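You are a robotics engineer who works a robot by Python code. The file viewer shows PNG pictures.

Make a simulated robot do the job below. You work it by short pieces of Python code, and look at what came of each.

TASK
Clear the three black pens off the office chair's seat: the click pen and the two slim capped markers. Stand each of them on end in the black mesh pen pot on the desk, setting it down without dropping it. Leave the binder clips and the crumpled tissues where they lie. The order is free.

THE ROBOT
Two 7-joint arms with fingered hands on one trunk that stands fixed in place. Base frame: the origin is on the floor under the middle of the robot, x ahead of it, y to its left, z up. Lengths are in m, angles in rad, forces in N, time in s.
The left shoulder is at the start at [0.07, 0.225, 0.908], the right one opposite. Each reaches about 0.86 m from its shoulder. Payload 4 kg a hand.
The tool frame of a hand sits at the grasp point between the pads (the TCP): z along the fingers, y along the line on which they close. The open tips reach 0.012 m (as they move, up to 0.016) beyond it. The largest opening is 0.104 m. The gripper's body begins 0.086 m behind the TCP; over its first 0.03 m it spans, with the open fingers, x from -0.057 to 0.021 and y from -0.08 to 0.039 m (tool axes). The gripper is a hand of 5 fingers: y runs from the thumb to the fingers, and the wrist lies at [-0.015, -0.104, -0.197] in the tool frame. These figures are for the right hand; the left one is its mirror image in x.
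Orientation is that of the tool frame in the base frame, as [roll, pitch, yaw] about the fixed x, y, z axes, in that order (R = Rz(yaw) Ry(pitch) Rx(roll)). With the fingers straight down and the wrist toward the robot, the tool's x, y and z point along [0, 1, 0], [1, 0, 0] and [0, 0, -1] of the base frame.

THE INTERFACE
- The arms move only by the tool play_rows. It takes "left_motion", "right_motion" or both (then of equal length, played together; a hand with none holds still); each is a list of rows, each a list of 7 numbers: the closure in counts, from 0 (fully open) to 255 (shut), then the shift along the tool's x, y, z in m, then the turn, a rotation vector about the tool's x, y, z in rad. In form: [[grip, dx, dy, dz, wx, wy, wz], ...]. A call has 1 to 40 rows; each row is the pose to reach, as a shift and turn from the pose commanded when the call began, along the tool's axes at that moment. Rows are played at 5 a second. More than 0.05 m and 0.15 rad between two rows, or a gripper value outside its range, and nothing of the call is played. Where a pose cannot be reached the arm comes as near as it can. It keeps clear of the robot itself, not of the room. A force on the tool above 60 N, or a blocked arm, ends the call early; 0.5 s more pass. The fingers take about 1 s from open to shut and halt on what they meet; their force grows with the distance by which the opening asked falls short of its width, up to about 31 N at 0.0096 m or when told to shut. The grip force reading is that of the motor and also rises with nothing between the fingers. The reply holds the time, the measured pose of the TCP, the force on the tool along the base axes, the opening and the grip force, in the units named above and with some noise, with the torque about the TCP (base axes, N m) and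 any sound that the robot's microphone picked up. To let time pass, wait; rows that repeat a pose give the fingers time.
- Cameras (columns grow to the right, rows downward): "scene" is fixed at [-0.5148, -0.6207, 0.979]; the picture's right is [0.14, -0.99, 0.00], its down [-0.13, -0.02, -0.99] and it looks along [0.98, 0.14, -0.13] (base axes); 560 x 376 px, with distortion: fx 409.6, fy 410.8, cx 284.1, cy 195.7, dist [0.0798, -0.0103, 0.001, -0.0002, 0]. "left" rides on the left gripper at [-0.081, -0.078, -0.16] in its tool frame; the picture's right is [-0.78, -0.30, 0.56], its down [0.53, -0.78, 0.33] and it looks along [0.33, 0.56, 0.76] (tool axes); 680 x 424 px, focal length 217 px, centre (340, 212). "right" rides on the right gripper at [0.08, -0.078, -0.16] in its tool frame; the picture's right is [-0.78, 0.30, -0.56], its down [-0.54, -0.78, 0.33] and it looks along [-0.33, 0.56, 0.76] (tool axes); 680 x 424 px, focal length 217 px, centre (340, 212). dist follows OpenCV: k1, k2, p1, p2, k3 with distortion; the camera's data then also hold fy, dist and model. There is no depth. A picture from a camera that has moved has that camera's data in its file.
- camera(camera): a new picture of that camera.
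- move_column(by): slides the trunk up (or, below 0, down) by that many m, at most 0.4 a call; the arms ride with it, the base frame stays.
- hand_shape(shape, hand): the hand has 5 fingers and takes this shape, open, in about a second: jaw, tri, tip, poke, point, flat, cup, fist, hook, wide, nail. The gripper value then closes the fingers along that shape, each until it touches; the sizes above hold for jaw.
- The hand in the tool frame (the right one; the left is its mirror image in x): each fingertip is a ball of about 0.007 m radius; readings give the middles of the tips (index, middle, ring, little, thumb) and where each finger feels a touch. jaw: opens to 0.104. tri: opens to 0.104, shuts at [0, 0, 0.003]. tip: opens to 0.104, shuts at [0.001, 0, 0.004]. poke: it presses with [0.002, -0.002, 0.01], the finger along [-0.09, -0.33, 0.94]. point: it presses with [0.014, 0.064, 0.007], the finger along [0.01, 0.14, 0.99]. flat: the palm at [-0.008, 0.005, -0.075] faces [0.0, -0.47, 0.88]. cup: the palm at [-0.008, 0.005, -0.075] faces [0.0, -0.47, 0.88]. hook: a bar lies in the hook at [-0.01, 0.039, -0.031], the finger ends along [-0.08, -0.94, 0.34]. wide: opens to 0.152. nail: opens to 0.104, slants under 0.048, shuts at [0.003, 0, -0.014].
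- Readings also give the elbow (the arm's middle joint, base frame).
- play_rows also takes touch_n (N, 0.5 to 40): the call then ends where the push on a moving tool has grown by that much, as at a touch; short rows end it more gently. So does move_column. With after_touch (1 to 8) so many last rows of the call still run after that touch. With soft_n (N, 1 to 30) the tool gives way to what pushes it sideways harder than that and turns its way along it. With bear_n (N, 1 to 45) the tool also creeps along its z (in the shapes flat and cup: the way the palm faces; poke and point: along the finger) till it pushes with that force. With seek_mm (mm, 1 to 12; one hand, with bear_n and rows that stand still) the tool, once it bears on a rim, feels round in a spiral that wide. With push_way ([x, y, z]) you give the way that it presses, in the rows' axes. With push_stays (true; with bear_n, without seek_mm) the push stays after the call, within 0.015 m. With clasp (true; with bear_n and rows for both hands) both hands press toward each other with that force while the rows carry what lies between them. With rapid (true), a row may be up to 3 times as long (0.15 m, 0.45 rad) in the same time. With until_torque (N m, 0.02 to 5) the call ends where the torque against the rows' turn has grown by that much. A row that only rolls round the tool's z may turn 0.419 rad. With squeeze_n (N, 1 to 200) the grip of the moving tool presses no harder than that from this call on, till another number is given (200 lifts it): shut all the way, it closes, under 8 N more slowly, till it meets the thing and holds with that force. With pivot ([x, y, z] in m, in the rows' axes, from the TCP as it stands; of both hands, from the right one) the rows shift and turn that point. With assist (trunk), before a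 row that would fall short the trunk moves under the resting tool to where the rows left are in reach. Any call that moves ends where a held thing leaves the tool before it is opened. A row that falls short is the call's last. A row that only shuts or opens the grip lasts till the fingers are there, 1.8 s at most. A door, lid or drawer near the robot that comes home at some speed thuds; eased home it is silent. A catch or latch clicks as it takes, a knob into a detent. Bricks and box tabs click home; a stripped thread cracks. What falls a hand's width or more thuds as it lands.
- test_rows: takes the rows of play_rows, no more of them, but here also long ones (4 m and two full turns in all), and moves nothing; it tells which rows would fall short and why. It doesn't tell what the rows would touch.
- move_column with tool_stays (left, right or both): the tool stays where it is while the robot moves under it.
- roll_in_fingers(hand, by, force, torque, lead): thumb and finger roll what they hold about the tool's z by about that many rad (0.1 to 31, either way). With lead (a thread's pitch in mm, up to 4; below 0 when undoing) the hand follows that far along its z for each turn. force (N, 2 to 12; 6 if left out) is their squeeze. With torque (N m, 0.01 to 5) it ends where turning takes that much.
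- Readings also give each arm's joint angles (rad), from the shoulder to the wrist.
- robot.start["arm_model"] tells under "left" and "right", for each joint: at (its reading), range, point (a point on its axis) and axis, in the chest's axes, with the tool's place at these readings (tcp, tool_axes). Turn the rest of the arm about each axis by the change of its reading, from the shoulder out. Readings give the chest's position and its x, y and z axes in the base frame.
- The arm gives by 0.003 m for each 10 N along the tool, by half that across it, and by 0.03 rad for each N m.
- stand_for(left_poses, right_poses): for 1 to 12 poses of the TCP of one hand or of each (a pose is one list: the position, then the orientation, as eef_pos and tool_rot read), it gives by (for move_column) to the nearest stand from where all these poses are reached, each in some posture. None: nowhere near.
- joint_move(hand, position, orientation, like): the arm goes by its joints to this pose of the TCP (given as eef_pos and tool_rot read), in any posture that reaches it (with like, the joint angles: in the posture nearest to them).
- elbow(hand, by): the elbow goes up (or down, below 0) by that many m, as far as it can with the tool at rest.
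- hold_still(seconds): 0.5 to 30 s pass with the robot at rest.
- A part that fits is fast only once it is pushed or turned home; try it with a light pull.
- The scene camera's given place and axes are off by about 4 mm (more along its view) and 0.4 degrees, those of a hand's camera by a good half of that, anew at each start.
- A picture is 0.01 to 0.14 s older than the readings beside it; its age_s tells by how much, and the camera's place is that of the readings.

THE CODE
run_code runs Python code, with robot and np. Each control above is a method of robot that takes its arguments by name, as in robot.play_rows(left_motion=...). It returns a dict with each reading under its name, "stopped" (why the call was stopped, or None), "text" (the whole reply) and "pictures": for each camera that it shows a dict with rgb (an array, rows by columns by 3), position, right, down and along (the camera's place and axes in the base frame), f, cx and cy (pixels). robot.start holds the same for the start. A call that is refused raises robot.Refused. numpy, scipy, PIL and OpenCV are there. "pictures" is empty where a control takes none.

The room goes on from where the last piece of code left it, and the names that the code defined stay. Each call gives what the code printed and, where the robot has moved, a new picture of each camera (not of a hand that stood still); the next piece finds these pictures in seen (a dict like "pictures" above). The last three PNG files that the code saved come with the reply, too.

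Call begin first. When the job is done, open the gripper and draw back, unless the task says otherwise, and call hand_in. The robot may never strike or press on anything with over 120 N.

Request:
begin()

```text
The code runs in /workdir/runs/start0.
time_s: 0.0
left_eef_pos: [0.5536, -0.0461, 1.14]
left_tool_rot: [-3.14, 0.0, 1.572]
left_wrist_force: [-0.5, -0.2, 0.4]
left_moment: [0.01, 0.01, -0.02]
left_opening: 0.1037
left_grasp_force: 0.0
left_shape: jaw
left_fingertips: [[-0.0063, 0.0576, 0.0025], [0.0112, 0.0595, 0.0033], [0.0277, 0.0598, 0.0003], [0.0426, 0.0575, -0.0181], [0.0, -0.0588, 0.0027]]
left_joint angles: [2.204, -0.243, -0.754, 0.555, 0.827, -1.957, 0.642]
left_elbow: [0.3164, 0.1336, 1.1083]
right_eef_pos: [0.3407, -0.4685, 1.0442]
right_tool_rot: [-3.141, -0.003, 1.571]
right_wrist_force: [0.7, -0.2, -0.4]
right_moment: [-0.02, 0.01, 0.0]
right_opening: 0.1037
right_grasp_force: 0.1
right_shape: jaw
right_fingertips: [[0.0066, 0.0586, 0.0031], [-0.0108, 0.0598, 0.0039], [-0.0273, 0.0593, 0.0], [-0.0434, 0.0566, -0.0191], [0.0001, -0.0589, 0.0015]]
right_joint angles: [0.616, 2.112, 0.056, 1.689, 2.112, -1.527, 0.131]
right_elbow: [-0.0134, -0.5053, 1.0604]
trunk travel left (down, up): [-0.403, 0.537]
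chest position: [0.0002, -0.0001, 0.9078]
chest axes: [[1.0, -0.0002, -0.0001], [0.0002, 1.0, 0.0002], [0.0001, -0.0002, 1.0]]
at 0 s; pictures: scene, right, left
```

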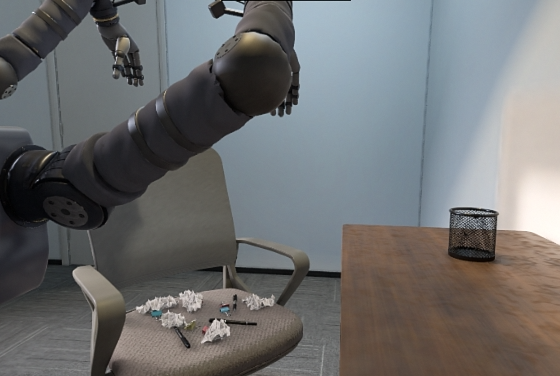

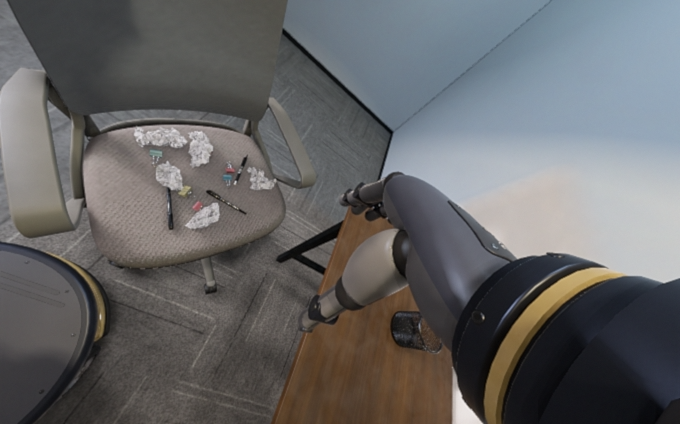

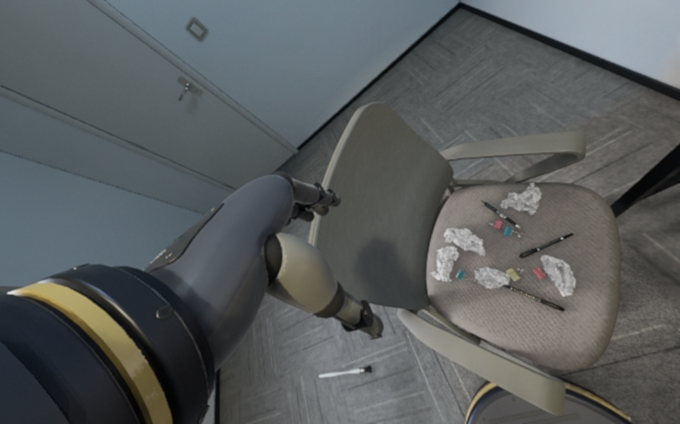

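```python
import numpy as np, cv2, json
from PIL import Image
S=robot.start
print(S.keys())
for k,p in S['pictures'].items():
    print(k,{a:(np.round(b,4).tolist() if a!='rgb' and not isinstance(b,str) else (b.shape if a=='rgb' else b)) for a,b in p.items()})
print(S['arm_model'])
def crop(p,box,sc,name):
    im=Image.fromarray(p['rgb']).crop(box); im=im.resize((im.width*sc,im.height*sc),Image.BICUBIC); im.save(name)
P0=S['pictures']
crop(P0['scene'],(100,260,320,376),5,'a.png')
crop(P0['right'],(110,110,300,250),6,'b.png')
crop(P0['left'],(420,170,610,330),6,'c.png')
```

```text
dict_keys(['stopped', 'text', 'time_s', 'left_eef_pos', 'left_tool_rot', 'left_wrist_force', 'left_moment', 'left_opening', 'left_grasp_force', 'left_shape', 'left_fingertips', 'left_joint angles', 'left_elbow', 'right_eef_pos', 'right_tool_rot', 'right_wrist_force', 'right_moment', 'right_opening', 'right_grasp_force', 'right_shape', 'right_fingertips', 'right_joint angles', 'right_elbow', 'trunk travel left (down, up)', 'chest position', 'chest axes', 'pictures', 'arm_model'])
scene {'position': [-0.5148, -0.6207, 0.979], 'right': [0.1439, -0.9896, 0.0], 'down': [-0.1274, -0.0185, -0.9917], 'along': [0.9814, 0.1427, -0.1288], 'f': 409.6, 'cx': 284.1, 'cy': 195.7, 'fy': 410.8, 'dist': [0.0798, -0.0103, 0.001, -0.0002, 0.0], 'model': 'radial', 'age_s': 0.097, 'rgb': (376, 560, 3)}
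right {'position': [0.2627, -0.3882, 1.2043], 'right': [0.2962, -0.7766, 0.556], 'down': [-0.7768, -0.5346, -0.3327], 'along': [0.5557, -0.3334, -0.7616], 'f': 216.7, 'cx': 340.0, 'cy': 212.0, 'age_s': 0.091, 'rgb': (424, 680, 3)}
left {'position': [0.474, -0.1257, 1.2988], 'right': [-0.2953, -0.7764, -0.5568], 'down': [-0.7773, 0.5341, -0.3325], 'along': [0.5555, 0.3345, -0.7613], 'f': 216.7, 'cx': 340.0, 'cy': 212.0, 'age_s': 0.077, 'rgb': (424, 680, 3)}
{'left': {'at': [2.20505, -0.24208, -0.75416, 0.55554, 0.82816, -1.95669, 0.64193], 'range': [[-1.15192, 2.96706], [-0.40143, 2.56563], [-2.56563, 2.56563], [0.03491, 2.51327], [-2.86234, 2.86234], [-2.00713, 2.00713], [-3.00197, 3.00197]], 'point': [[0.0699, 0.1552, 0.0], [0.0699, 0.2252, 0.0], [0.1473, 0.2015, 0.057], [0.3167, 0.1328, 0.1997], [0.3709, 0.0866, 0.2716], [0.4482, -0.0302, 0.4291], [0.4813, -0.0302, 0.3852]], 'axis': [[0.0, -1.0, 0.0002], [-0.5927, 0.0002, 0.8054], [-0.782, 0.2396, -0.5754], [0.265, -0.7078, -0.6548], [-0.3668, 0.5541, -0.7473], [-0.4777, -0.8015, -0.3598], [-0.6016, 0.0, 0.7988]], 'slides': [False, False, False, False, False, False, False], 'tcp': [0.5526, -0.0452, 0.2319], 'tool_axes': [[-0.0007, 1.0, -0.0005], [1.0, 0.0007, -0.0003], [-0.0003, -0.0005, -1.0]]}, 'right': {'at': [0.61645, 2.11202, 0.05498, 1.69, 2.1122, -1.52716, 0.13055], 'range': [[-1.15192, 2.96706], [-0.40143, 2.56563], [-2.56563, 2.56563], [0.03491, 2.51327], [-2.86234, 2.86234], [-2.00713, 2.00713], [-3.00197, 3.00197]], 'point': [[0.0699, -0.1548, 0.0001], [0.0699, -0.2248, 0.0001], [0.0404, -0.3096, 0.0418], [-0.0127, -0.507, 0.1512], [0.0644, -0.5111, 0.2167], [0.2366, -0.4836, 0.3351], [0.2697, -0.4835, 0.2912]], 'axis': [[0.0, -1.0, 0.0002], [-0.8159, -0.0001, -0.5782], [-0.2979, -0.857, 0.4206], [-0.5397, 0.5146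, 0.6663], [0.8172, 0.1302, 0.5614], [0.1049, -0.9915, 0.0772], [0.6017, 0.0015, -0.7987]], 'slides': [False, False, False, False, False, False, False], 'tcp': [0.341, -0.4683, 0.1378], 'tool_axes': [[-0.0009, 1.0, 0.0011], [1.0, 0.0009, -0.0001], [-0.0001, 0.0011, -1.0]]}}
at 0 s; pictures: a.png, b.png, c.png
```

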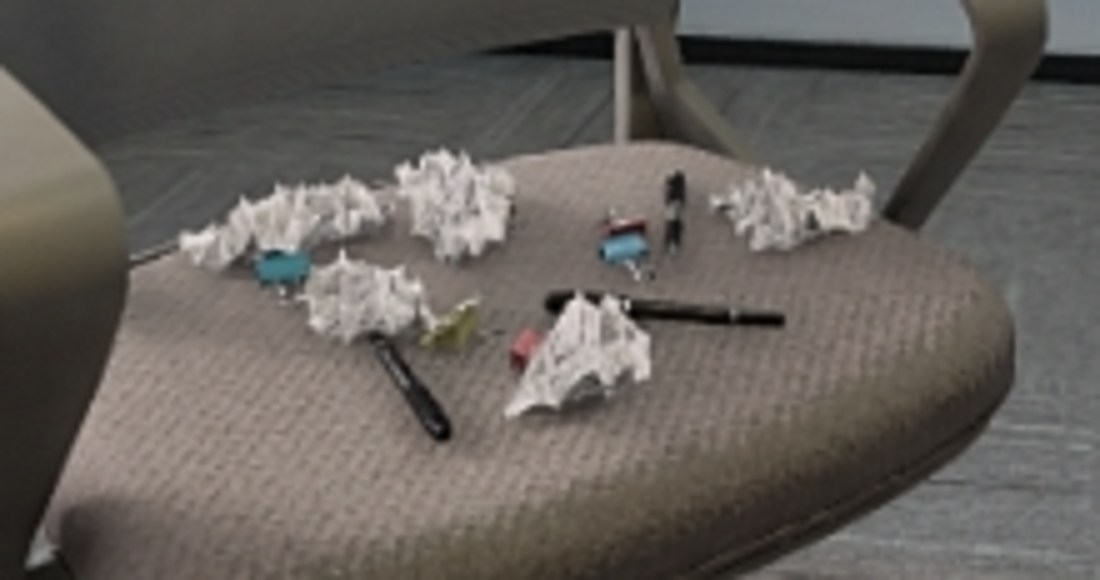

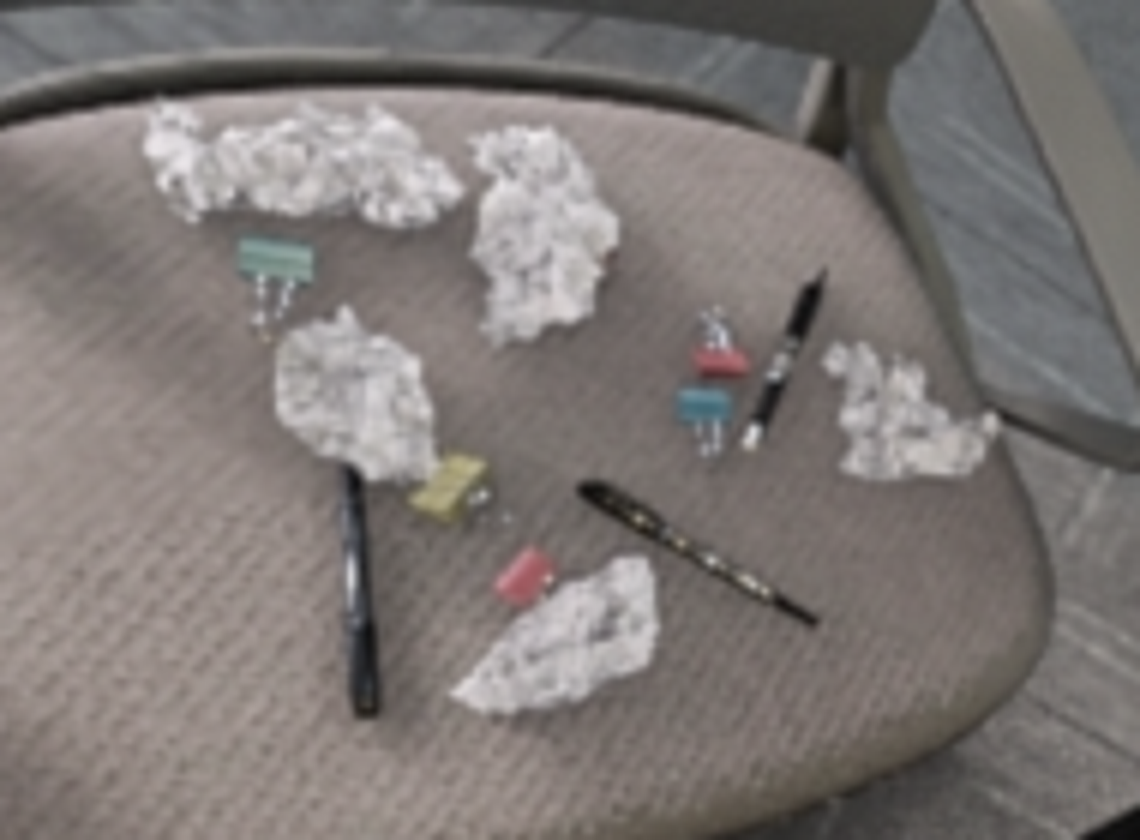

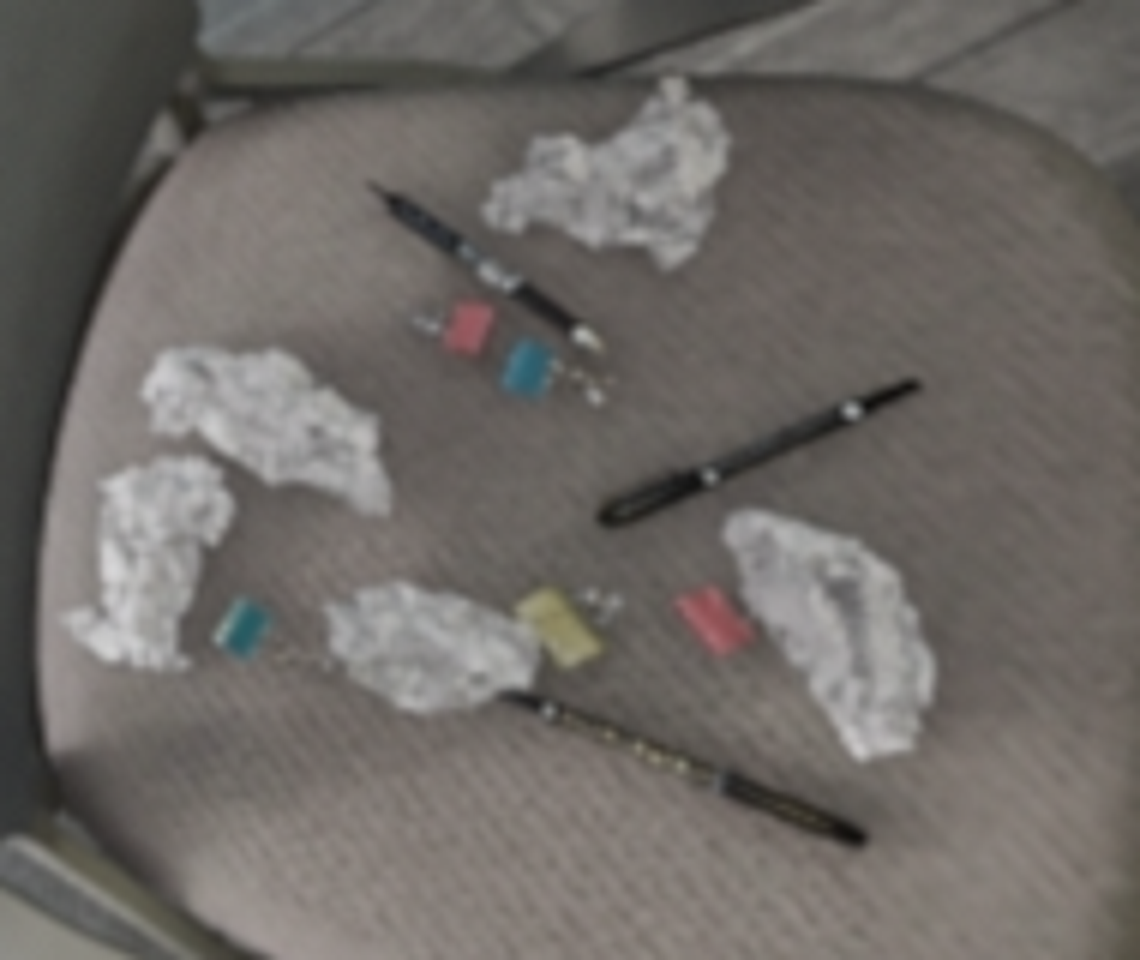

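```python
from scipy.spatial.transform import Rotation as Ro
np.set_printoptions(precision=4,suppress=True)
def ray(p,u,v):
    if 'dist' in p:
        K=np.array([[p['f'],0,p['cx']],[0,p['fy'],p['cy']],[0,0,1]])
        x,y=cv2.undistortPoints(np.array([[[u,v]]],float),K,np.array(p['dist']))[0,0]
    else: x=(u-p['cx'])/p['f']; y=(v-p['cy'])/p['f']
    d=np.array(p['along'])+x*np.array(p['right'])+y*np.array(p['down'])
    return np.array(p['position'],float),d/np.linalg.norm(d)
def proj(p,X):
    d=np.array(X,float)-np.array(p['position']); x=d@np.array(p['right']);y=d@np.array(p['down']);z=d@np.array(p['along'])
    if 'dist' in p:
        K=np.array([[p['f'],0,p['cx']],[0,p['fy'],p['cy']],[0,0,1]])
        return cv2.projectPoints(np.array([[x,y,z]]),np.zeros(3),np.zeros(3),K,np.array(p['dist']))[0][0,0]
    return np.array([p['cx']+p['f']*x/z,p['cy']+p['f']*y/z])
def tri(obs):
    A=np.zeros((3,3));b=np.zeros(3)
    for p,u,v in obs:
        o,d=ray(p,u,v);M=np.eye(3)-np.outer(d,d);A+=M;b+=M@o
    X=np.linalg.solve(A,b)
    return X,[np.round(proj(p,X)-[u,v],1).tolist() for p,u,v in obs]
def onz(p,u,v,z):
    o,d=ray(p,u,v);return o+d*(z-o[2])/d[2]
s=lambda x,y:(P0['scene'],100+x/5-.5,260+y/5-.5)
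r=lambda x,y:(P0['right'],110+x/6-.5,110+y/6-.5)
l=lambda x,y:(P0['left'],420+x/6-.5,170+y/6-.5)
print('A cap',tri([s(443,436),r(367,714),l(866,838)]))
print('A end',tri([s(376,336),r(348,466),l(500,695)]))
print('B cap',tri([s(546,302),r(580,486),l(600,520)]))
print('B end',tri([s(785,320),r(818,624),l(920,383)]))
print('C 1',tri([s(677,172),r(826,268),l(370,183)]))
print('C 2',tri([s(672,255),r(748,448),l(602,348)]))
print('yellow',tri([s(452,328),r(450,488),l(560,628)]))
print('blue',tri([s(623,247),r(705,404),l(528,369)]))
crop(P0['scene'],(420,190,530,280),8,'a.png')
crop(P0['right'],(370,290,470,370),8,'b.png')
```

```text
A cap (array([ 0.4192, -0.2485,  0.4758]), [[2.0, -0.6], [-0.7, 0.3], [-1.4, 0.7]])
A end (array([ 0.5184, -0.169 ,  0.475 ]), [[1.1, 0.1], [-1.0, -0.6], [0.1, 0.2]])
B cap (array([ 0.5689, -0.2506,  0.4769]), [[1.7, -0.1], [-0.5, -0.7], [-0.3, 1.0]])
B end (array([ 0.5685, -0.3876,  0.4754]), [[1.0, -0.4], [-0.1, -0.1], [-0.7, 0.8]])
C 1 (array([ 0.7726, -0.2723,  0.4774]), [[1.5, -0.1], [-0.3, -0.8], [-0.1, 1.1]])
C 2 (array([ 0.6396, -0.3029,  0.4773]), [[0.9, 0.0], [-0.0, -0.6], [-0.0, 0.9]])
yellow (array([ 0.534 , -0.2075,  0.4749]), [[1.4, -0.0], [-0.7, -0.5], [-0.2, 0.7]])
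blue (array([ 0.6469, -0.2711,  0.478 ]), [[1.2, -0.1], [-0.4, -0.4], [-0.2, 0.6]])
at 0 s; pictures: a.png, b.png
```

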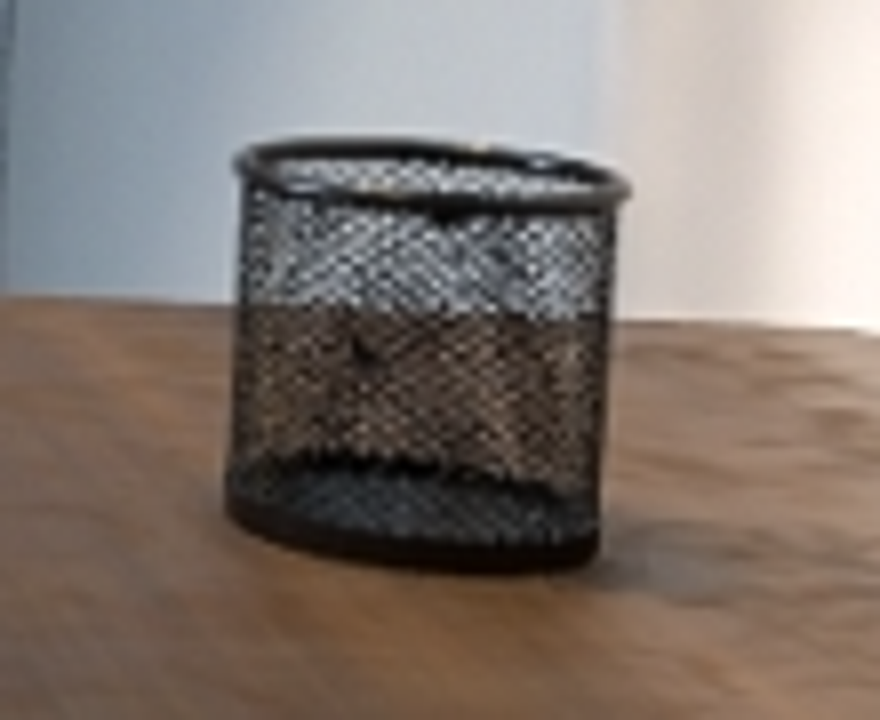

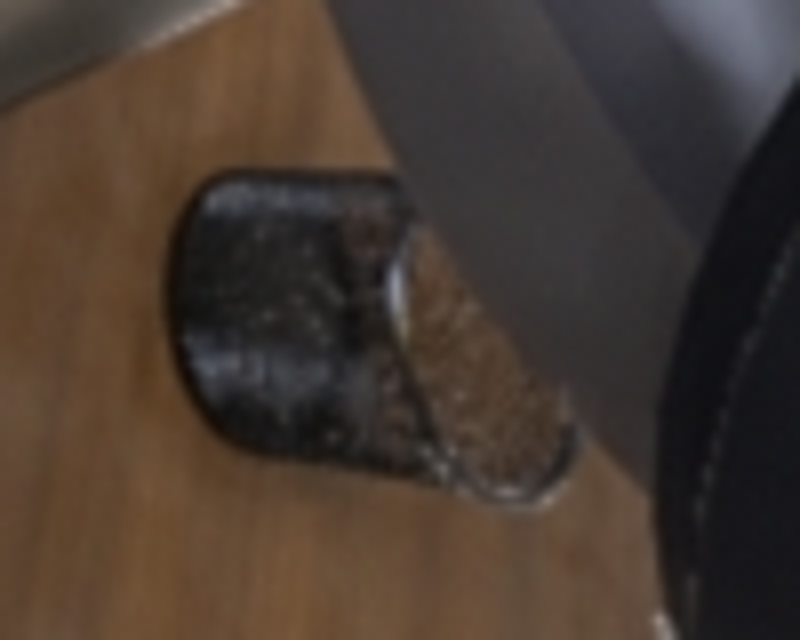

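```python
s8=lambda x,y:(P0['scene'],420+x/8-.5,190+y/8-.5)
r8=lambda x,y:(P0['right'],370+x/8-.5,290+y/8-.5)
print('rim c',tri([s8(432,176),r8(480,340)]))
print('bot c',tri([s8(412,520),r8(260,310)]))
print('desk corner',tri([(P0['scene'],343,225),(P0['right'],350,203)]))
# chair
print('near arm front top',tri([(P0['scene'],115,300),(P0['right'],35,200),(P0['left'],560,390)]))
print('far arm front top',tri([(P0['scene'],305,256),(P0['right'],310,180),(P0['left'],578,140)]))
for z in (0.62,0.65,0.68):
  print(z,[onz(P0['right'],u,v,z) for u,v in [(25,68),(47,72),(0,100),(48,160),(10,200),(60,200),(272,98),(313,175)]])
  print(z,[onz(P0['left'],u,v,z) for u,v in [(398,312),(562,385),(440,152),(582,133),(583,152)]])
print('back top',tri([(P0['scene'],214,149),(P0['left'],378,102)]))
for k in P0: 
    Image.fromarray(P0[k]['rgb']).resize((P0[k]['rgb'].shape[1]*2,P0[k]['rgb'].shape[0]*2),Image.BICUBIC).save(k+'.png')
```

```text
rim c (array([ 0.3922, -0.8872,  0.832 ]), [[-1.1, 1.1], [1.4, 0.4]])
bot c (array([ 0.3956, -0.8892,  0.7409]), [[-0.3, 0.3], [0.3, 0.1]])
desk corner (array([ 0.6507, -0.6166,  0.7421]), [[-1.7, 1.0], [1.9, 0.4]])
near arm front top (array([ 0.3207, -0.1166,  0.6388]), [[0.4, -5.2], [9.3, 10.8], [-10.8, -0.9]])
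far arm front top (array([ 0.7339, -0.5004,  0.6221]), [[-1.6, 1.3], [1.7, -0.8], [1.7, 0.2]])
0.62 [array([0.5405, 0.1103, 0.62  ]), array([0.5584, 0.0897, 0.62  ]), array([0.4595, 0.076 , 0.62  ]), array([ 0.4027, -0.0447,  0.62  ]), array([ 0.317 , -0.0652,  0.62  ]), array([ 0.349 , -0.1085,  0.62  ]), array([ 0.9317, -0.2411,  0.62  ]), array([ 0.7544, -0.4979,  0.62  ])]
0.62 [array([0.5491, 0.1124, 0.62  ]), array([ 0.3178, -0.1404,  0.62  ]), array([ 0.939 , -0.2515,  0.62  ]), array([ 0.7479, -0.5169,  0.62  ]), array([ 0.7047, -0.4846,  0.62  ])]
0.65 [array([0.5263, 0.0847, 0.65  ]), array([0.5432, 0.0652, 0.65  ]), array([0.4494, 0.0521, 0.65  ]), array([ 0.3956, -0.0623,  0.65  ]), array([ 0.3142, -0.0818,  0.65  ]), array([ 0.3446, -0.1229,  0.65  ]), array([ 0.8974, -0.2487,  0.65  ]), array([ 0.7292, -0.4923,  0.65  ])]
0.65 [array([0.5458, 0.1019, 0.65  ]), array([ 0.3247, -0.1397,  0.65  ]), array([ 0.9184, -0.246 ,  0.65  ]), array([ 0.7358, -0.4996,  0.65  ]), array([ 0.6945, -0.4688,  0.65  ])]
0.68 [array([0.512 , 0.0591, 0.68  ]), array([0.528 , 0.0406, 0.68  ]), array([0.4393, 0.0283, 0.68  ]), array([ 0.3884, -0.0799,  0.68  ]), array([ 0.3114, -0.0984,  0.68  ]), array([ 0.3402, -0.1372,  0.68  ]), array([ 0.863 , -0.2562,  0.68  ]), array([ 0.7039, -0.4867,  0.68  ])]
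0.68 [array([0.5425, 0.0914, 0.68  ]), array([ 0.3316, -0.1391,  0.68  ]), array([ 0.8979, -0.2404,  0.68  ]), array([ 0.7236, -0.4823,  0.68  ]), array([ 0.6843, -0.4529,  0.68  ])]
back top (array([ 0.9185, -0.1599,  0.9558]), [[0.5, -0.2], [-0.4, 1.0]])
at 0 s; pictures: scene.png, right.png, left.png
```

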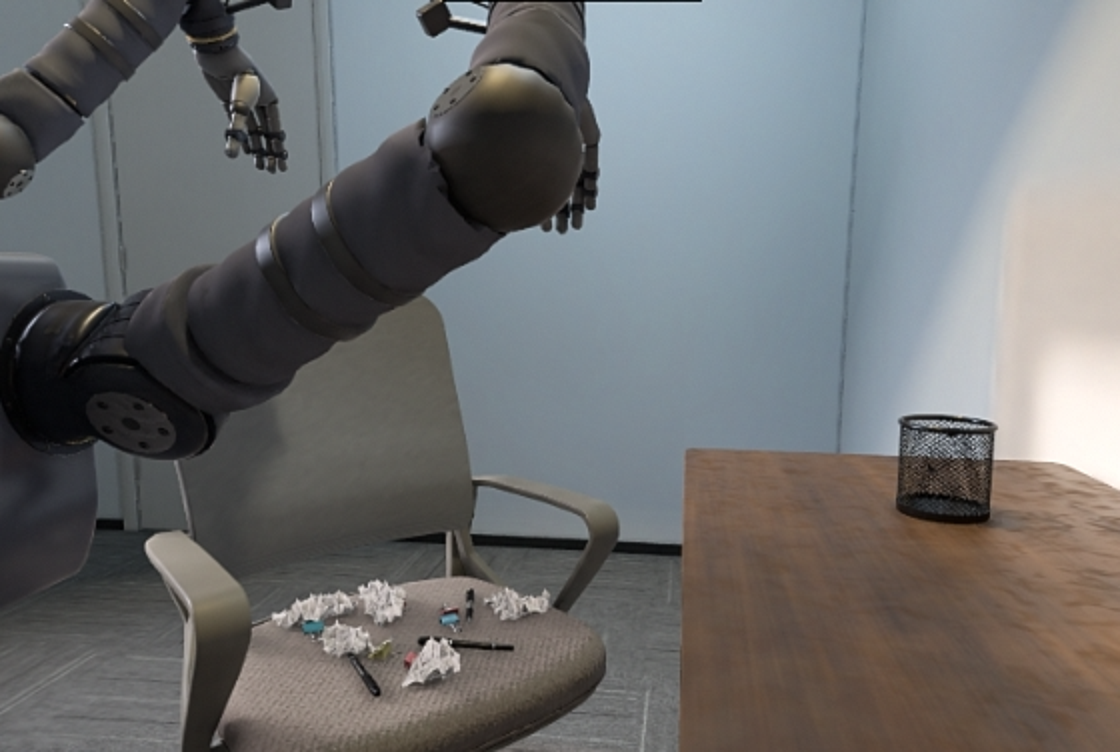

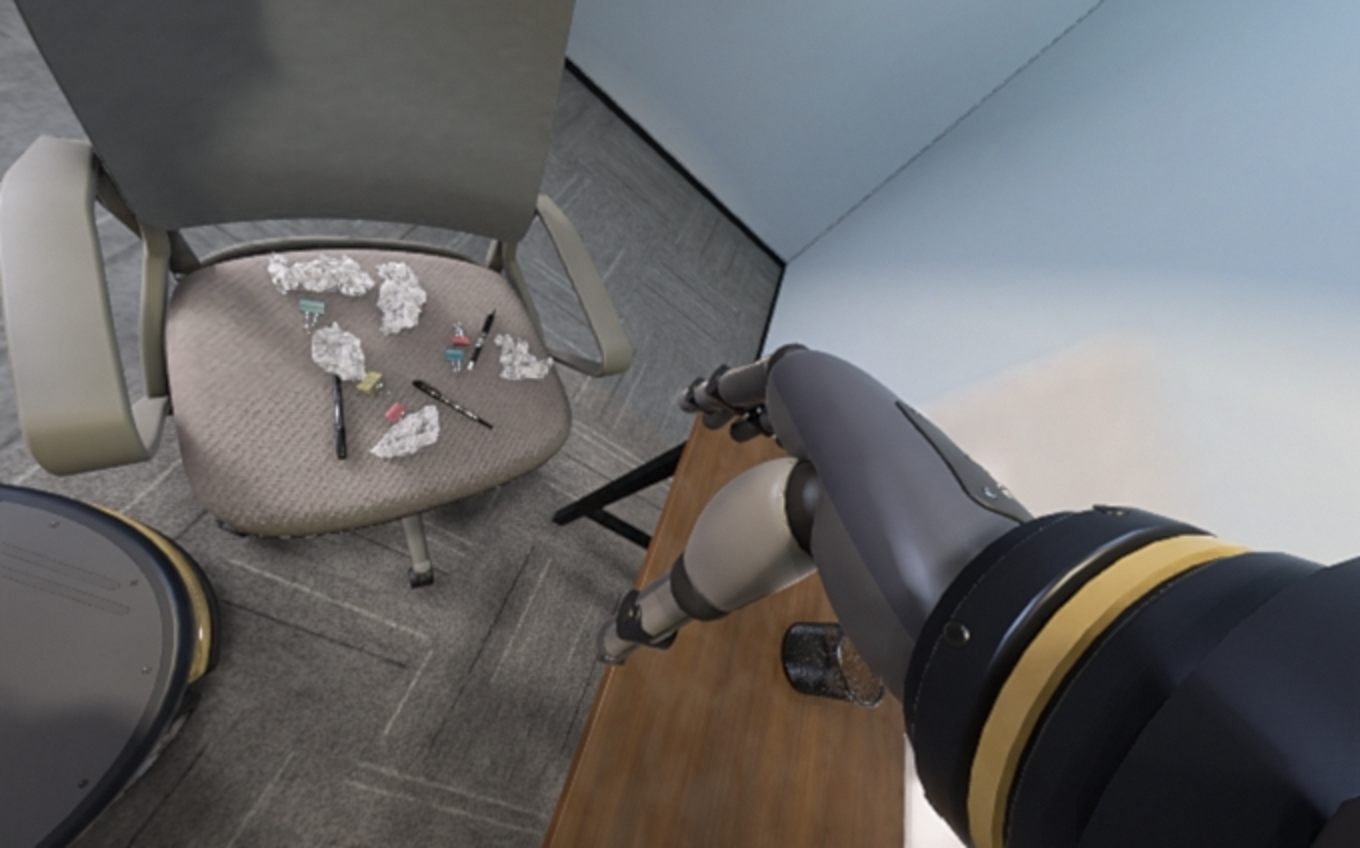

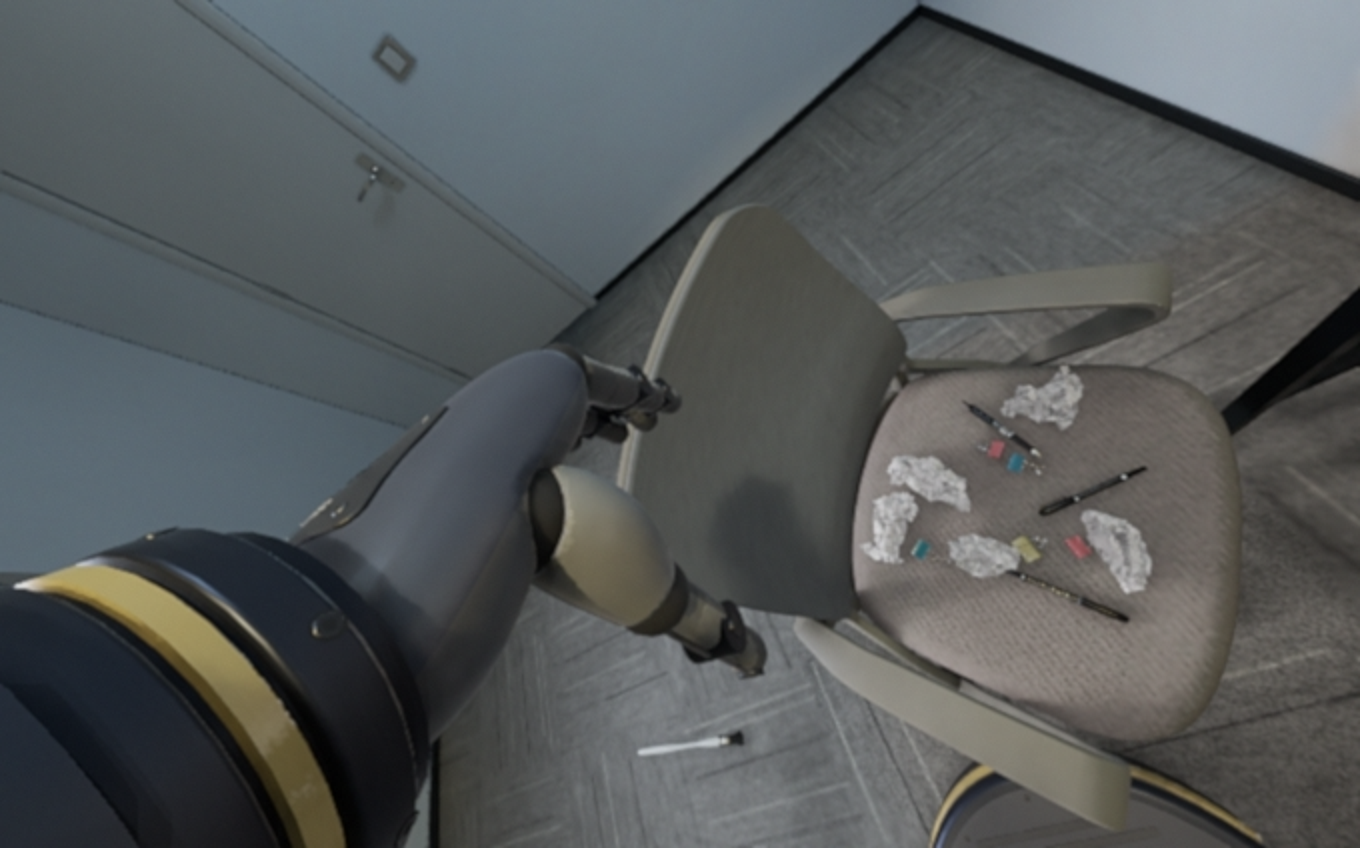

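```python
r=robot.hand_shape(shape='nail',hand='right'); print(r['text'])
for g in (128,170,200,220,240,255):
    r=robot.play_rows(right_motion=[[g,0,0,0,0,0,0]]*2)
    print(g,r['right_opening'],r['right_grasp_force'],r['right_fingertips'])
r=robot.play_rows(right_motion=[[200,0,0,0,0,0,0]]*2)
print(r['text'])
```

```text
time_s: 0.9
left_eef_pos: [0.5535, -0.046, 1.14]
left_tool_rot: [-3.14, 0.0, 1.572]
left_wrist_force: [0.1, -0.2, -0.3]
left_moment: [-0.02, -0.01, 0.01]
left_opening: 0.1037
left_grasp_force: 0.1
left_shape: jaw
left_fingertips: [[-0.0063, 0.0576, 0.0025], [0.0112, 0.0595, 0.0033], [0.0277, 0.0598, 0.0003], [0.0426, 0.0575, -0.0181], [0.0, -0.0588, 0.0027]]
left_joint angles: [2.204, -0.243, -0.754, 0.555, 0.827, -1.957, 0.642]
left_elbow: [0.3164, 0.1336, 1.1083]
right_eef_pos: [0.3408, -0.4685, 1.0442]
right_tool_rot: [-3.141, -0.003, 1.571]
right_wrist_force: [-0.3, 0.6, -0.4]
right_moment: [0.0, 0.01, 0.01]
right_opening: 0.1033
right_grasp_force: 0.0
right_shape: nail
right_fingertips: [[0.0006, 0.0583, 0.0032], [-0.0082, -0.0043, -0.0421], [-0.0251, -0.0068, -0.0522], [-0.037, -0.0085, -0.0558], [0.0001, -0.0589, 0.0015]]
right_joint angles: [0.616, 2.112, 0.056, 1.689, 2.112, -1.527, 0.131]
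right_elbow: [-0.0134, -0.5053, 1.0604]
trunk travel left (down, up): [-0.403, 0.537]
chest position: [0.0002, -0.0001, 0.9078]
chest axes: [[1.0, 0.0001, -0.0001], [-0.0001, 1.0, 0.0002], [0.0001, -0.0002, 1.0]]
128 0.0527 0.0 [[0.0, 0.0334, -0.0109], [-0.0088, -0.0044, -0.0475], [-0.025, -0.0073, -0.055], [-0.0364, -0.0081, -0.0625], [0.0001, -0.033, -0.0115]]
170 0.035 0.0 [[0.0013, 0.0238, -0.0136], [-0.0088, -0.0044, -0.0475], [-0.025, -0.0073, -0.055], [-0.0364, -0.0081, -0.0625], [0.0013, -0.0251, -0.0148]]
200 0.0225 0.0 [[0.003, 0.0166, -0.0138], [-0.0088, -0.0044, -0.0475], [-0.0251, -0.0074, -0.0563], [-0.0371, -0.0082, -0.0621], [0.0019, -0.0183, -0.0158]]
220 0.0137 0.1 [[0.0034, 0.0146, -0.0133], [-0.0088, -0.0044, -0.0475], [-0.0245, -0.007, -0.0549], [-0.0371, -0.0082, -0.0621], [0.0015, -0.0147, -0.0144]]
240 0.0054 0.1 [[0.0034, 0.0097, -0.014], [-0.0088, -0.0044, -0.0475], [-0.0245, -0.007, -0.0549], [-0.0371, -0.0082, -0.0621], [0.0026, -0.0118, -0.0145]]
255 0.0 30.7 [[0.0041, 0.0037, -0.0139], [-0.0086, -0.0044, -0.0518], [-0.0249, -0.0063, -0.0602], [-0.0357, -0.008, -0.0646], [0.003, -0.0044, -0.0155]]
time_s: 9.8
left_eef_pos: [0.5535, -0.046, 1.14]
left_tool_rot: [-3.14, 0.0, 1.572]
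left_wrist_force: [-0.4, 0.1, -0.7]
left_mean force: [-0.28, -0.08, -0.06]
left_moment: [0.01, 0.02, 0.01]
left_opening: 0.1037
left_grasp_force: 0.0
left_shape: jaw
left_fingertips: [[-0.0063, 0.0576, 0.0025], [0.0112, 0.0595, 0.0033], [0.0277, 0.0598, 0.0003], [0.0426, 0.0575, -0.0181], [0.0, -0.0588, 0.0027]]
left_joint angles: [2.204, -0.243, -0.754, 0.555, 0.827, -1.957, 0.642]
left_elbow: [0.3164, 0.1336, 1.1083]
right_eef_pos: [0.3408, -0.4685, 1.0442]
right_tool_rot: [-3.141, -0.003, 1.573]
right_wrist_force: [1.1, 0.2, 0.7]
right_mean force: [0.0, -0.02, 0.09]
right_moment: [0.0, 0.01, -0.01]
right_opening: 0.0221
right_grasp_force: 0.1
right_shape: nail
right_fingertips: [[0.0021, 0.0198, -0.0147], [-0.0077, -0.0038, -0.0465], [-0.0249, -0.0065, -0.0559], [-0.0355, -0.0072, -0.0618], [0.003, -0.0188, -0.015]]
right_joint angles: [0.616, 2.112, 0.056, 1.689, 2.112, -1.527, 0.131]
right_elbow: [-0.0134, -0.5053, 1.0604]
right joints allow a turn about the tool's z of: [1.92, -1.396]
trunk travel left (down, up): [-0.403, 0.537]
chest position: [0.0002, -0.0001, 0.9078]
chest axes: [[1.0, 0.0, -0.0001], [0.0, 1.0, 0.0002], [0.0001, -0.0002, 1.0]]
at 10 s; pictures: scene, right
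```

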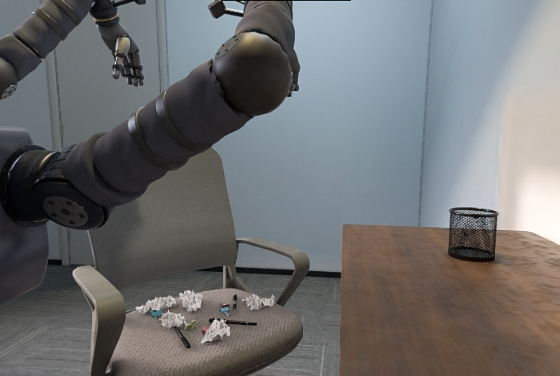

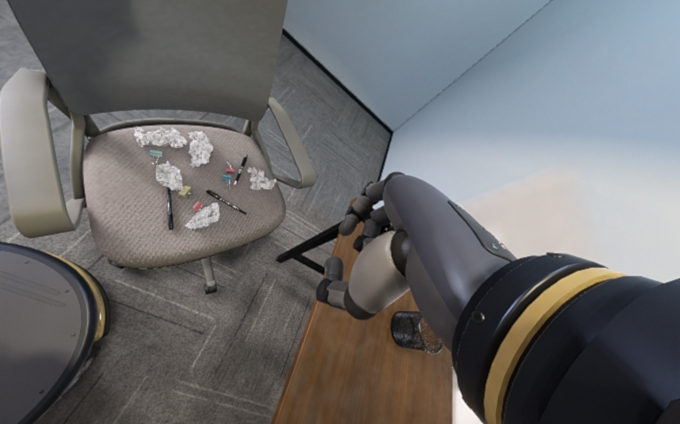

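```python
crop(seen['right'],(290,150,450,330),6,'a.png')
AM=S['arm_model']
def fk(q,hand='right',chest_z=0.9078):
    m=AM[hand]; R=np.eye(3); t=np.zeros(3); pts=[]
    for i in range(7):
        p=R@np.array(m['point'][i])+t; a=R@np.array(m['axis'][i]); a/=np.linalg.norm(a)
        pts.append(p+[0,0,chest_z])
        Ri=Ro.from_rotvec(a*(q[i]-m['at'][i])).as_matrix()
        R=Ri@R; t=Ri@(t-p)+p
    A=np.array(m['tool_axes']).T
    return R@np.array(m['tcp'])+t+[0,0,chest_z], R@A, np.array(pts)
print(fk(S['right_joint angles']))
from scipy.optimize import least_squares
def ik(pos,R,q0,hand='right',cz=0.9078,w=0.002):
    rg=np.array(AM[hand]['range']);q0=np.clip(np.array(q0,float),rg[:,0]+.021,rg[:,1]-.021)
    def f(q):
        p,Rq,_=fk(q,hand,cz)
        return np.r_[p-pos,0.3*Ro.from_matrix(Rq@R.T).as_rotvec(),w*(q-q0)]
    s=least_squares(f,q0,bounds=(rg[:,0]+.02,rg[:,1]-.02))
    return s.x,np.linalg.norm(s.fun[:6])
def Rxz(x,z):
    z=np.array(z,float);z/=np.linalg.norm(z);x=np.array(x,float);x-=z*(x@z);x/=np.linalg.norm(x)
    return np.c_[x,np.cross(z,x),z]
def az(d,el=0): 
    d=np.radians(d);el=np.radians(el);return np.array([np.cos(d)*np.cos(el),np.sin(d)*np.cos(el),np.sin(el)])
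q0=S['right_joint angles']
for name,pos,R in [('A',[0.435,-0.236,0.465],Rxz(az(38.7),[0,0,-1])),('B',[0.5685,-0.365,0.465],Rxz(az(90),[0,0,-1])),('C',[0.66,-0.298,0.465],Rxz(az(13),[0,0,-1]))]+[('pot%d'%a,[0.394,-0.888,0.86]+0.04*az(a),Rxz([0,0,-1],az(a,-20))) for a in (-180,-150,-120,-90,-60,-30,0,30)]:
    for cz in (0.8,0.9078,1.05):
        q,e=ik(np.array(pos),R,q0,cz=cz)
        print(name,cz,np.round(q,2),round(e,4),'elbow',np.round(fk(q,chest_z=cz)[2][3],2),'wrist',np.round(fk(q,chest_z=cz)[2][5],2))
print('desk far', onz(P0['scene'],527,231,0.74), onz(P0['scene'],559,245,0.74),onz(P0['scene'],340,375,0.74), onz(P0['right'],452,400,0.74))
print('wall',onz(P0['right'],391,132,0),onz(P0['right'],283,32,0),onz(P0['right'],382,175,0),onz(P0['left'],460,5,0),onz(P0['left'],679,97,0))
```

```text
(array([ 0.3411, -0.4684,  1.046 ]), array([[-0.0002,  1.    ,  0.001 ],
       [ 1.    ,  0.0002,  0.0015],
       [ 0.0015,  0.001 , -1.    ]]), array([[ 0.0699, -0.1548,  0.9079],
       [ 0.0699, -0.2248,  0.9079],
       [ 0.0404, -0.3096,  0.9496],
       [-0.0126, -0.507 ,  1.059 ],
       [ 0.0644, -0.5111,  1.1246],
       [ 0.2365, -0.4837,  1.2432],
       [ 0.2696, -0.4836,  1.1993]]))
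A 0.8 [ 0.84  0.83 -1.24  2.2   0.47 -1.99  2.02] 0.0002 elbow [ 0.25 -0.45  0.65] wrist [ 0.36 -0.16  0.66]
A 0.9078 [ 0.33  0.65 -0.9   1.99  0.02 -1.8   1.75] 0.0001 elbow [ 0.17 -0.41  0.65] wrist [ 0.36 -0.16  0.66]
A 1.05 [ 0.22  0.5  -0.94  1.54 -0.15 -1.43  1.84] 0.0001 elbow [ 0.15 -0.37  0.76] wrist [ 0.36 -0.16  0.66]
B 0.8 [ 0.5   0.99 -0.55  1.73  0.78 -1.09  0.49] 0.0 elbow [ 0.18 -0.49  0.64] wrist [ 0.46 -0.38  0.66]
B 0.9078 [ 0.37  0.84 -0.56  1.53  0.65 -0.88  0.43] 0.0001 elbow [ 0.17 -0.46  0.7 ] wrist [ 0.46 -0.38  0.66]
B 1.05 [ 0.35  0.58 -0.55  1.05  0.61 -0.55  0.19] 0.0001 elbow [ 0.18 -0.4   0.79] wrist [ 0.46 -0.38  0.66]
C 0.8 [-1.13  2.55  0.6   1.58  1.39 -1.09  2.31] 0.0996 elbow [ 0.33 -0.4   0.9 ] wrist [ 0.54 -0.27  0.72]
C 0.9078 [ 0.97  0.3  -1.07  0.8   0.33 -1.52  1.84] 0.0001 elbow [ 0.34 -0.31  0.73] wrist [ 0.62 -0.2   0.66]
C 1.05 [ 0.94  0.03 -1.33  0.13  0.49 -0.99  1.9 ] 0.0294 elbow [ 0.34 -0.21  0.86] wrist [ 0.59 -0.2   0.68]
pot-180 0.8 [-1.13  2.29 -0.02  0.19  1.52 -1.49  0.14] 0.0799 elbow [ 0.27 -0.47  0.87] wrist [ 0.47 -0.71  0.93]
pot-180 0.9078 [-1.13  2.24 -0.    0.43  1.5  -1.47  0.4 ] 0.0762 elbow [ 0.26 -0.48  0.98] wrist [ 0.47 -0.71  0.95]
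pot-180 1.05 [-1.13  2.16 -0.    0.74  1.46 -1.37  0.72] 0.1035 elbow [ 0.24 -0.5   1.11] wrist [ 0.45 -0.7   0.99]
pot-150 0.8 [-1.13  2.27 -0.19  0.13  1.8  -1.1  -0.1 ] 0.0101 elbow [ 0.27 -0.48  0.87] wrist [ 0.45 -0.72  0.94]
pot-150 0.9078 [-1.13  2.21 -0.02  0.44  1.46 -1.07  0.26] 0.0049 elbow [ 0.26 -0.49  0.97] wrist [ 0.46 -0.72  0.94]
pot-150 1.05 [-1.13  2.11 -0.    0.82  1.18 -1.04  0.7 ] 0.0391 elbow [ 0.23 -0.51  1.1 ] wrist [ 0.43 -0.7   0.96]
pot-120 0.8 [-0.32  2.12 -0.24  0.9   1.09 -0.75  0.04] 0.0 elbow [ 0.14 -0.51  0.95] wrist [ 0.37 -0.71  0.94]
pot-120 0.9078 [-0.38  1.96 -0.19  1.03  0.76 -0.79  0.32] 0.0001 elbow [ 0.13 -0.53  1.01] wrist [ 0.37 -0.71  0.94]
pot-120 1.05 [ 0.47  1.39 -0.57  0.96  0.14 -0.89  0.21] 0.0001 elbow [ 0.12 -0.55  0.99] wrist [ 0.37 -0.71  0.94]
pot-90 0.8 [ 0.28  1.88 -0.34  0.97  1.35 -0.46 -0.85] 0.0 elbow [ 0.06 -0.54  0.9 ] wrist [ 0.29 -0.75  0.94]
pot-90 0.9078 [ 0.47  1.81 -0.74  1.09  0.89 -0.29 -0.31] 0.0001 elbow [ 0.05 -0.55  0.97] wrist [ 0.29 -0.75  0.94]
pot-90 1.05 [ 0.42  1.64 -0.96  1.02 -0.19 -0.25  0.84] 0.0003 elbow [ 0.08 -0.56  1.06] wrist [ 0.29 -0.75  0.94]
pot-60 0.8 [ 1.61  1.38 -0.36  0.48  1.3  -1.1  -2.21] 0.0005 elbow [ 0.14 -0.55  0.82] wrist [ 0.23 -0.82  0.94]
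pot-60 0.9078 [ 0.79  1.65 -0.79  0.68  2.65 -0.66 -2.47] 0.0002 elbow [ 0.07 -0.55  0.93] wrist [ 0.23 -0.82  0.94]
pot-60 1.05 [ 0.29  1.51 -0.75  0.57  0.29  0.62  0.1 ] 0.0004 elbow [ 0.09 -0.55  1.02] wrist [ 0.23 -0.82  0.94]
pot-30 0.8 [ 2.12  1.31 -0.55  0.13  1.29 -1.46 -2.67] 0.0586 elbow [ 0.14 -0.54  0.86] wrist [ 0.21 -0.84  0.93]
pot-30 0.9078 [ 1.51  1.37 -0.32  0.13  1.66 -1.42 -2.81] 0.048 elbow [ 0.14 -0.55  0.92] wrist [ 0.21 -0.85  0.94]
pot-30 1.05 [ 0.71  1.27  0.42  0.15  1.69 -1.34 -2.98] 0.0546 elbow [ 0.14 -0.54  1.  ] wrist [ 0.21 -0.84  0.95]
pot0 0.8 [-0.72  1.81  0.83  0.13  2.83 -1.74 -2.87] 0.1299 elbow [ 0.14 -0.54  0.86] wrist [ 0.21 -0.84  0.92]
pot0 0.9078 [ 1.52  1.37 -0.3   0.13  1.65 -1.78 -2.96] 0.12 elbow [ 0.14 -0.55  0.92] wrist [ 0.21 -0.85  0.94]
pot0 1.05 [ 0.61  1.26  0.57  0.29  1.58 -1.7  -2.98] 0.1283 elbow [ 0.14 -0.54  0.99] wrist [ 0.22 -0.84  0.97]
pot30 0.8 [-0.64  1.79  0.75  0.25  2.84 -1.99 -2.98] 0.2003 elbow [ 0.13 -0.54  0.86] wrist [ 0.23 -0.83  0.92]
pot30 0.9078 [ 1.44  1.43 -0.85  0.31  2.26 -1.99 -2.98] 0.1921 elbow [ 0.13 -0.55  0.91] wrist [ 0.24 -0.84  0.95]
pot30 1.05 [ 0.54  1.27  0.41  0.43  1.77 -1.99 -2.98] 0.2027 elbow [ 0.13 -0.54  0.98] wrist [ 0.24 -0.83  1.  ]
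desk far [ 0.676  -1.1076  0.74  ] [ 0.5253 -1.1138  0.74  ] [-0.107  -0.6199  0.74  ] [ 0.2839 -1.1177  0.74  ]
wall [ 2.4255 -1.1441  0.    ] [2.4044 0.2124 0.    ] [ 1.767  -1.1802  0.    ] [ 2.4333 -1.1717  0.    ] [ 0.9254 -1.1637  0.    ]
at 10 s; pictures: a.png
```

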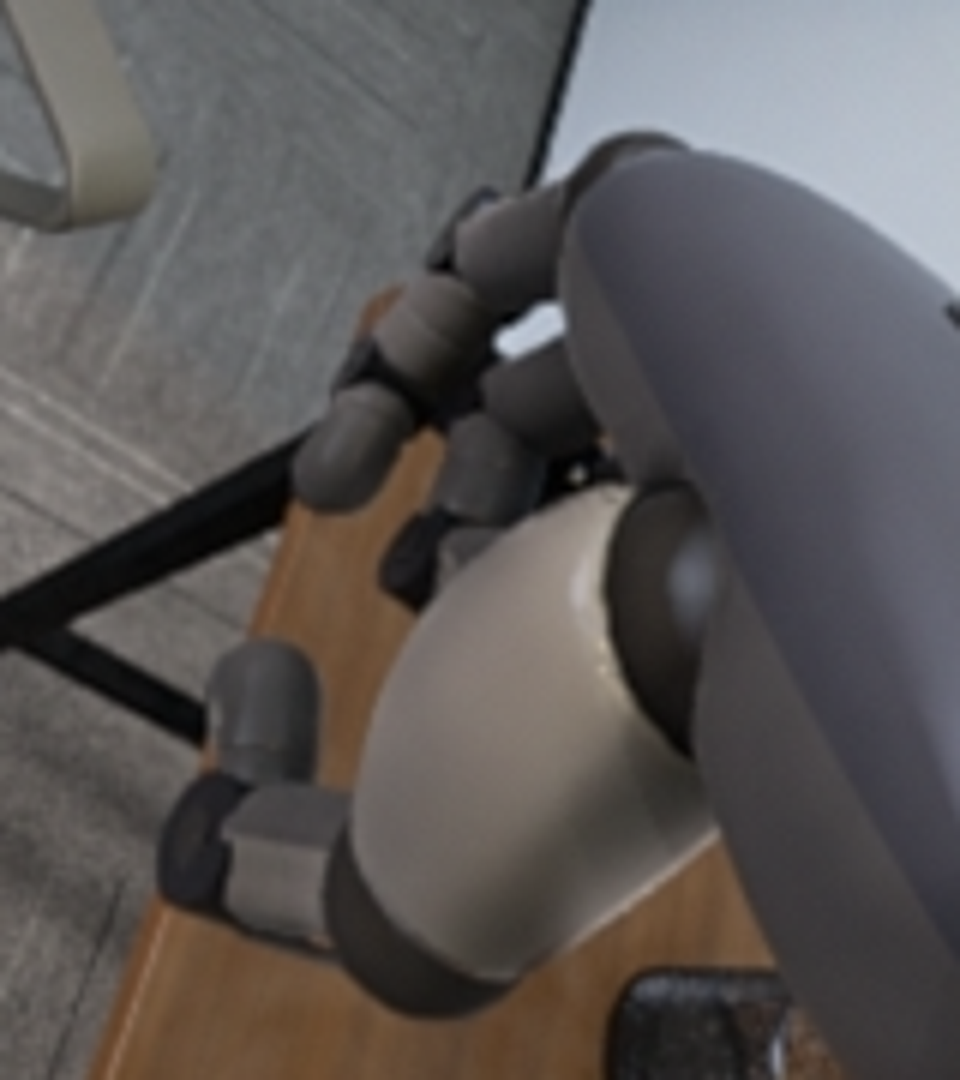

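```python
ST={'last':r,'grip':{'right':200,'left':0}}
def pose(hand='right',r=None):
    r=r or ST['last']; return np.array(r[hand+'_eef_pos']),Ro.from_euler('xyz',r[hand+'_tool_rot']).as_matrix()
def show(r,hand='right'):
    ks=['eef_pos','tool_rot','wrist_force','mean force','moment','opening','grasp_force','joint angles','elbow']
    print('t',r['time_s'],'stopped',r['stopped'],{k:r.get(hand+'_'+k) for k in ks if hand+'_'+k in r},'chest',r['chest position'][2])
    known=('time_s','left_','right_','trunk travel','chest ','right joints allow','left joints allow')
    for ln in r['text'].split('\n'):
        if (not ln.startswith(known)) or ('touch' in ln): print('   >',ln)
def rows_to(way,hand='right',step=0.03,rstep=0.1,grip=None):
    p0,R0=pose(hand); g=ST['grip'][hand] if grip is None else grip
    rows=[];pa,Ra=p0,R0
    for pb,Rb in way:
        pb=np.array(pb,float); Rb=Ra if Rb is None else Rb
        rv=Ro.from_matrix(Ra.T@Rb).as_rotvec()
        n=max(1,int(np.ceil(max(np.linalg.norm(pb-pa)/step,np.linalg.norm(rv)/rstep))))
        for i in range(1,n+1):
            p=pa+(pb-pa)*i/n; R=Ra@Ro.from_rotvec(rv*i/n).as_matrix()
            rows.append([g]+(R0.T@(p-p0)).tolist()+Ro.from_matrix(R0.T@R).as_rotvec().tolist())
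        pa,Ra=pb,Rb
    return rows
def play(rows,hand='right',quiet=False,**kw):
    r=robot.play_rows(**{hand+'_motion':rows},**kw); ST['last']=r; ST['grip'][hand]=rows[-1][0]
    if not quiet: show(r,hand)
    return r
def move(p,R=None,hand='right',step=0.03,rstep=0.1,grip=None,**kw):
    return play(rows_to([(p,R)],hand,step,rstep,grip),hand,**kw)
def test(way,hand='right',**kw):
    t=robot.test_rows(**{hand+'_motion':rows_to(way,hand,**kw)}); print(t['text'])
def cam(n):
    r=robot.camera(camera=n); return r['pictures'][n]
RB=Rxz(az(90),[0,0,-1])
test([([0.45,-0.38,0.85],RB),([0.55,-0.36,0.65],RB)])
r=move([0.45,-0.38,0.85],RB)
V=[cam('right')]
```

```text
every row is in reach
right fingertips at the last pose, as now bent (base frame): [[0.57, -0.359, 0.666], [0.547, -0.369, 0.699], [0.544, -0.386, 0.708], [0.543, -0.397, 0.714], [0.532, -0.358, 0.667]]
t 11.9 stopped None {'eef_pos': [0.4513, -0.3788, 0.8509], 'tool_rot': [-3.141, -0.003, 1.571], 'wrist_force': [-0.2, -0.3, 0.1], 'moment': [0.0, 0.0, 0.0], 'opening': 0.0221, 'grasp_force': 0.1, 'joint angles': [0.183, 1.99, 0.035, 2.101, 1.693, -0.995, 0.602], 'elbow': [0.0672, -0.5246, 1.0473]} chest 0.9098
at 12 s; pictures: scene, right
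```

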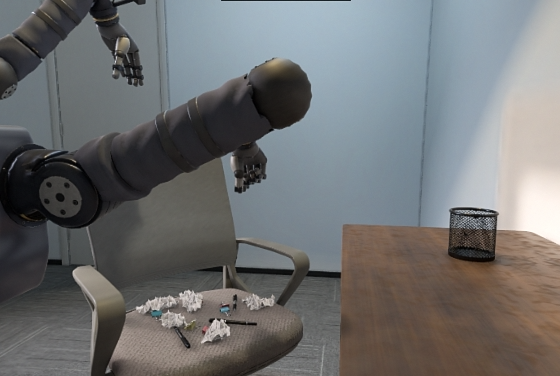

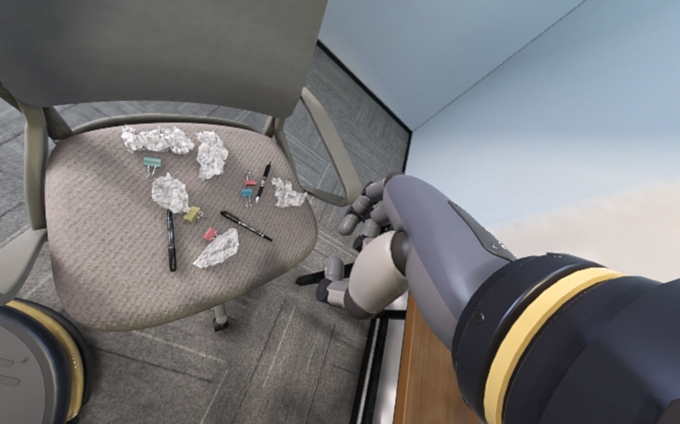

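```python
r=move([0.55,-0.36,0.65],RB)
V.append(cam('right'))
crop(V[-1],(0,60,340,330),4,'a.png')
```

```text
t 14.0 stopped None {'eef_pos': [0.5488, -0.3624, 0.6503], 'tool_rot': [-3.139, -0.003, 1.571], 'wrist_force': [0.1, -0.3, 0.1], 'moment': [-0.01, -0.01, 0.01], 'opening': 0.0221, 'grasp_force': 0.0, 'joint angles': [-0.817, 2.147, 0.353, 1.885, 1.096, -0.503, 1.133], 'elbow': [0.2169, -0.498, 1.0243]} chest 0.9098
at 14 s; pictures: scene, right, a.png
```

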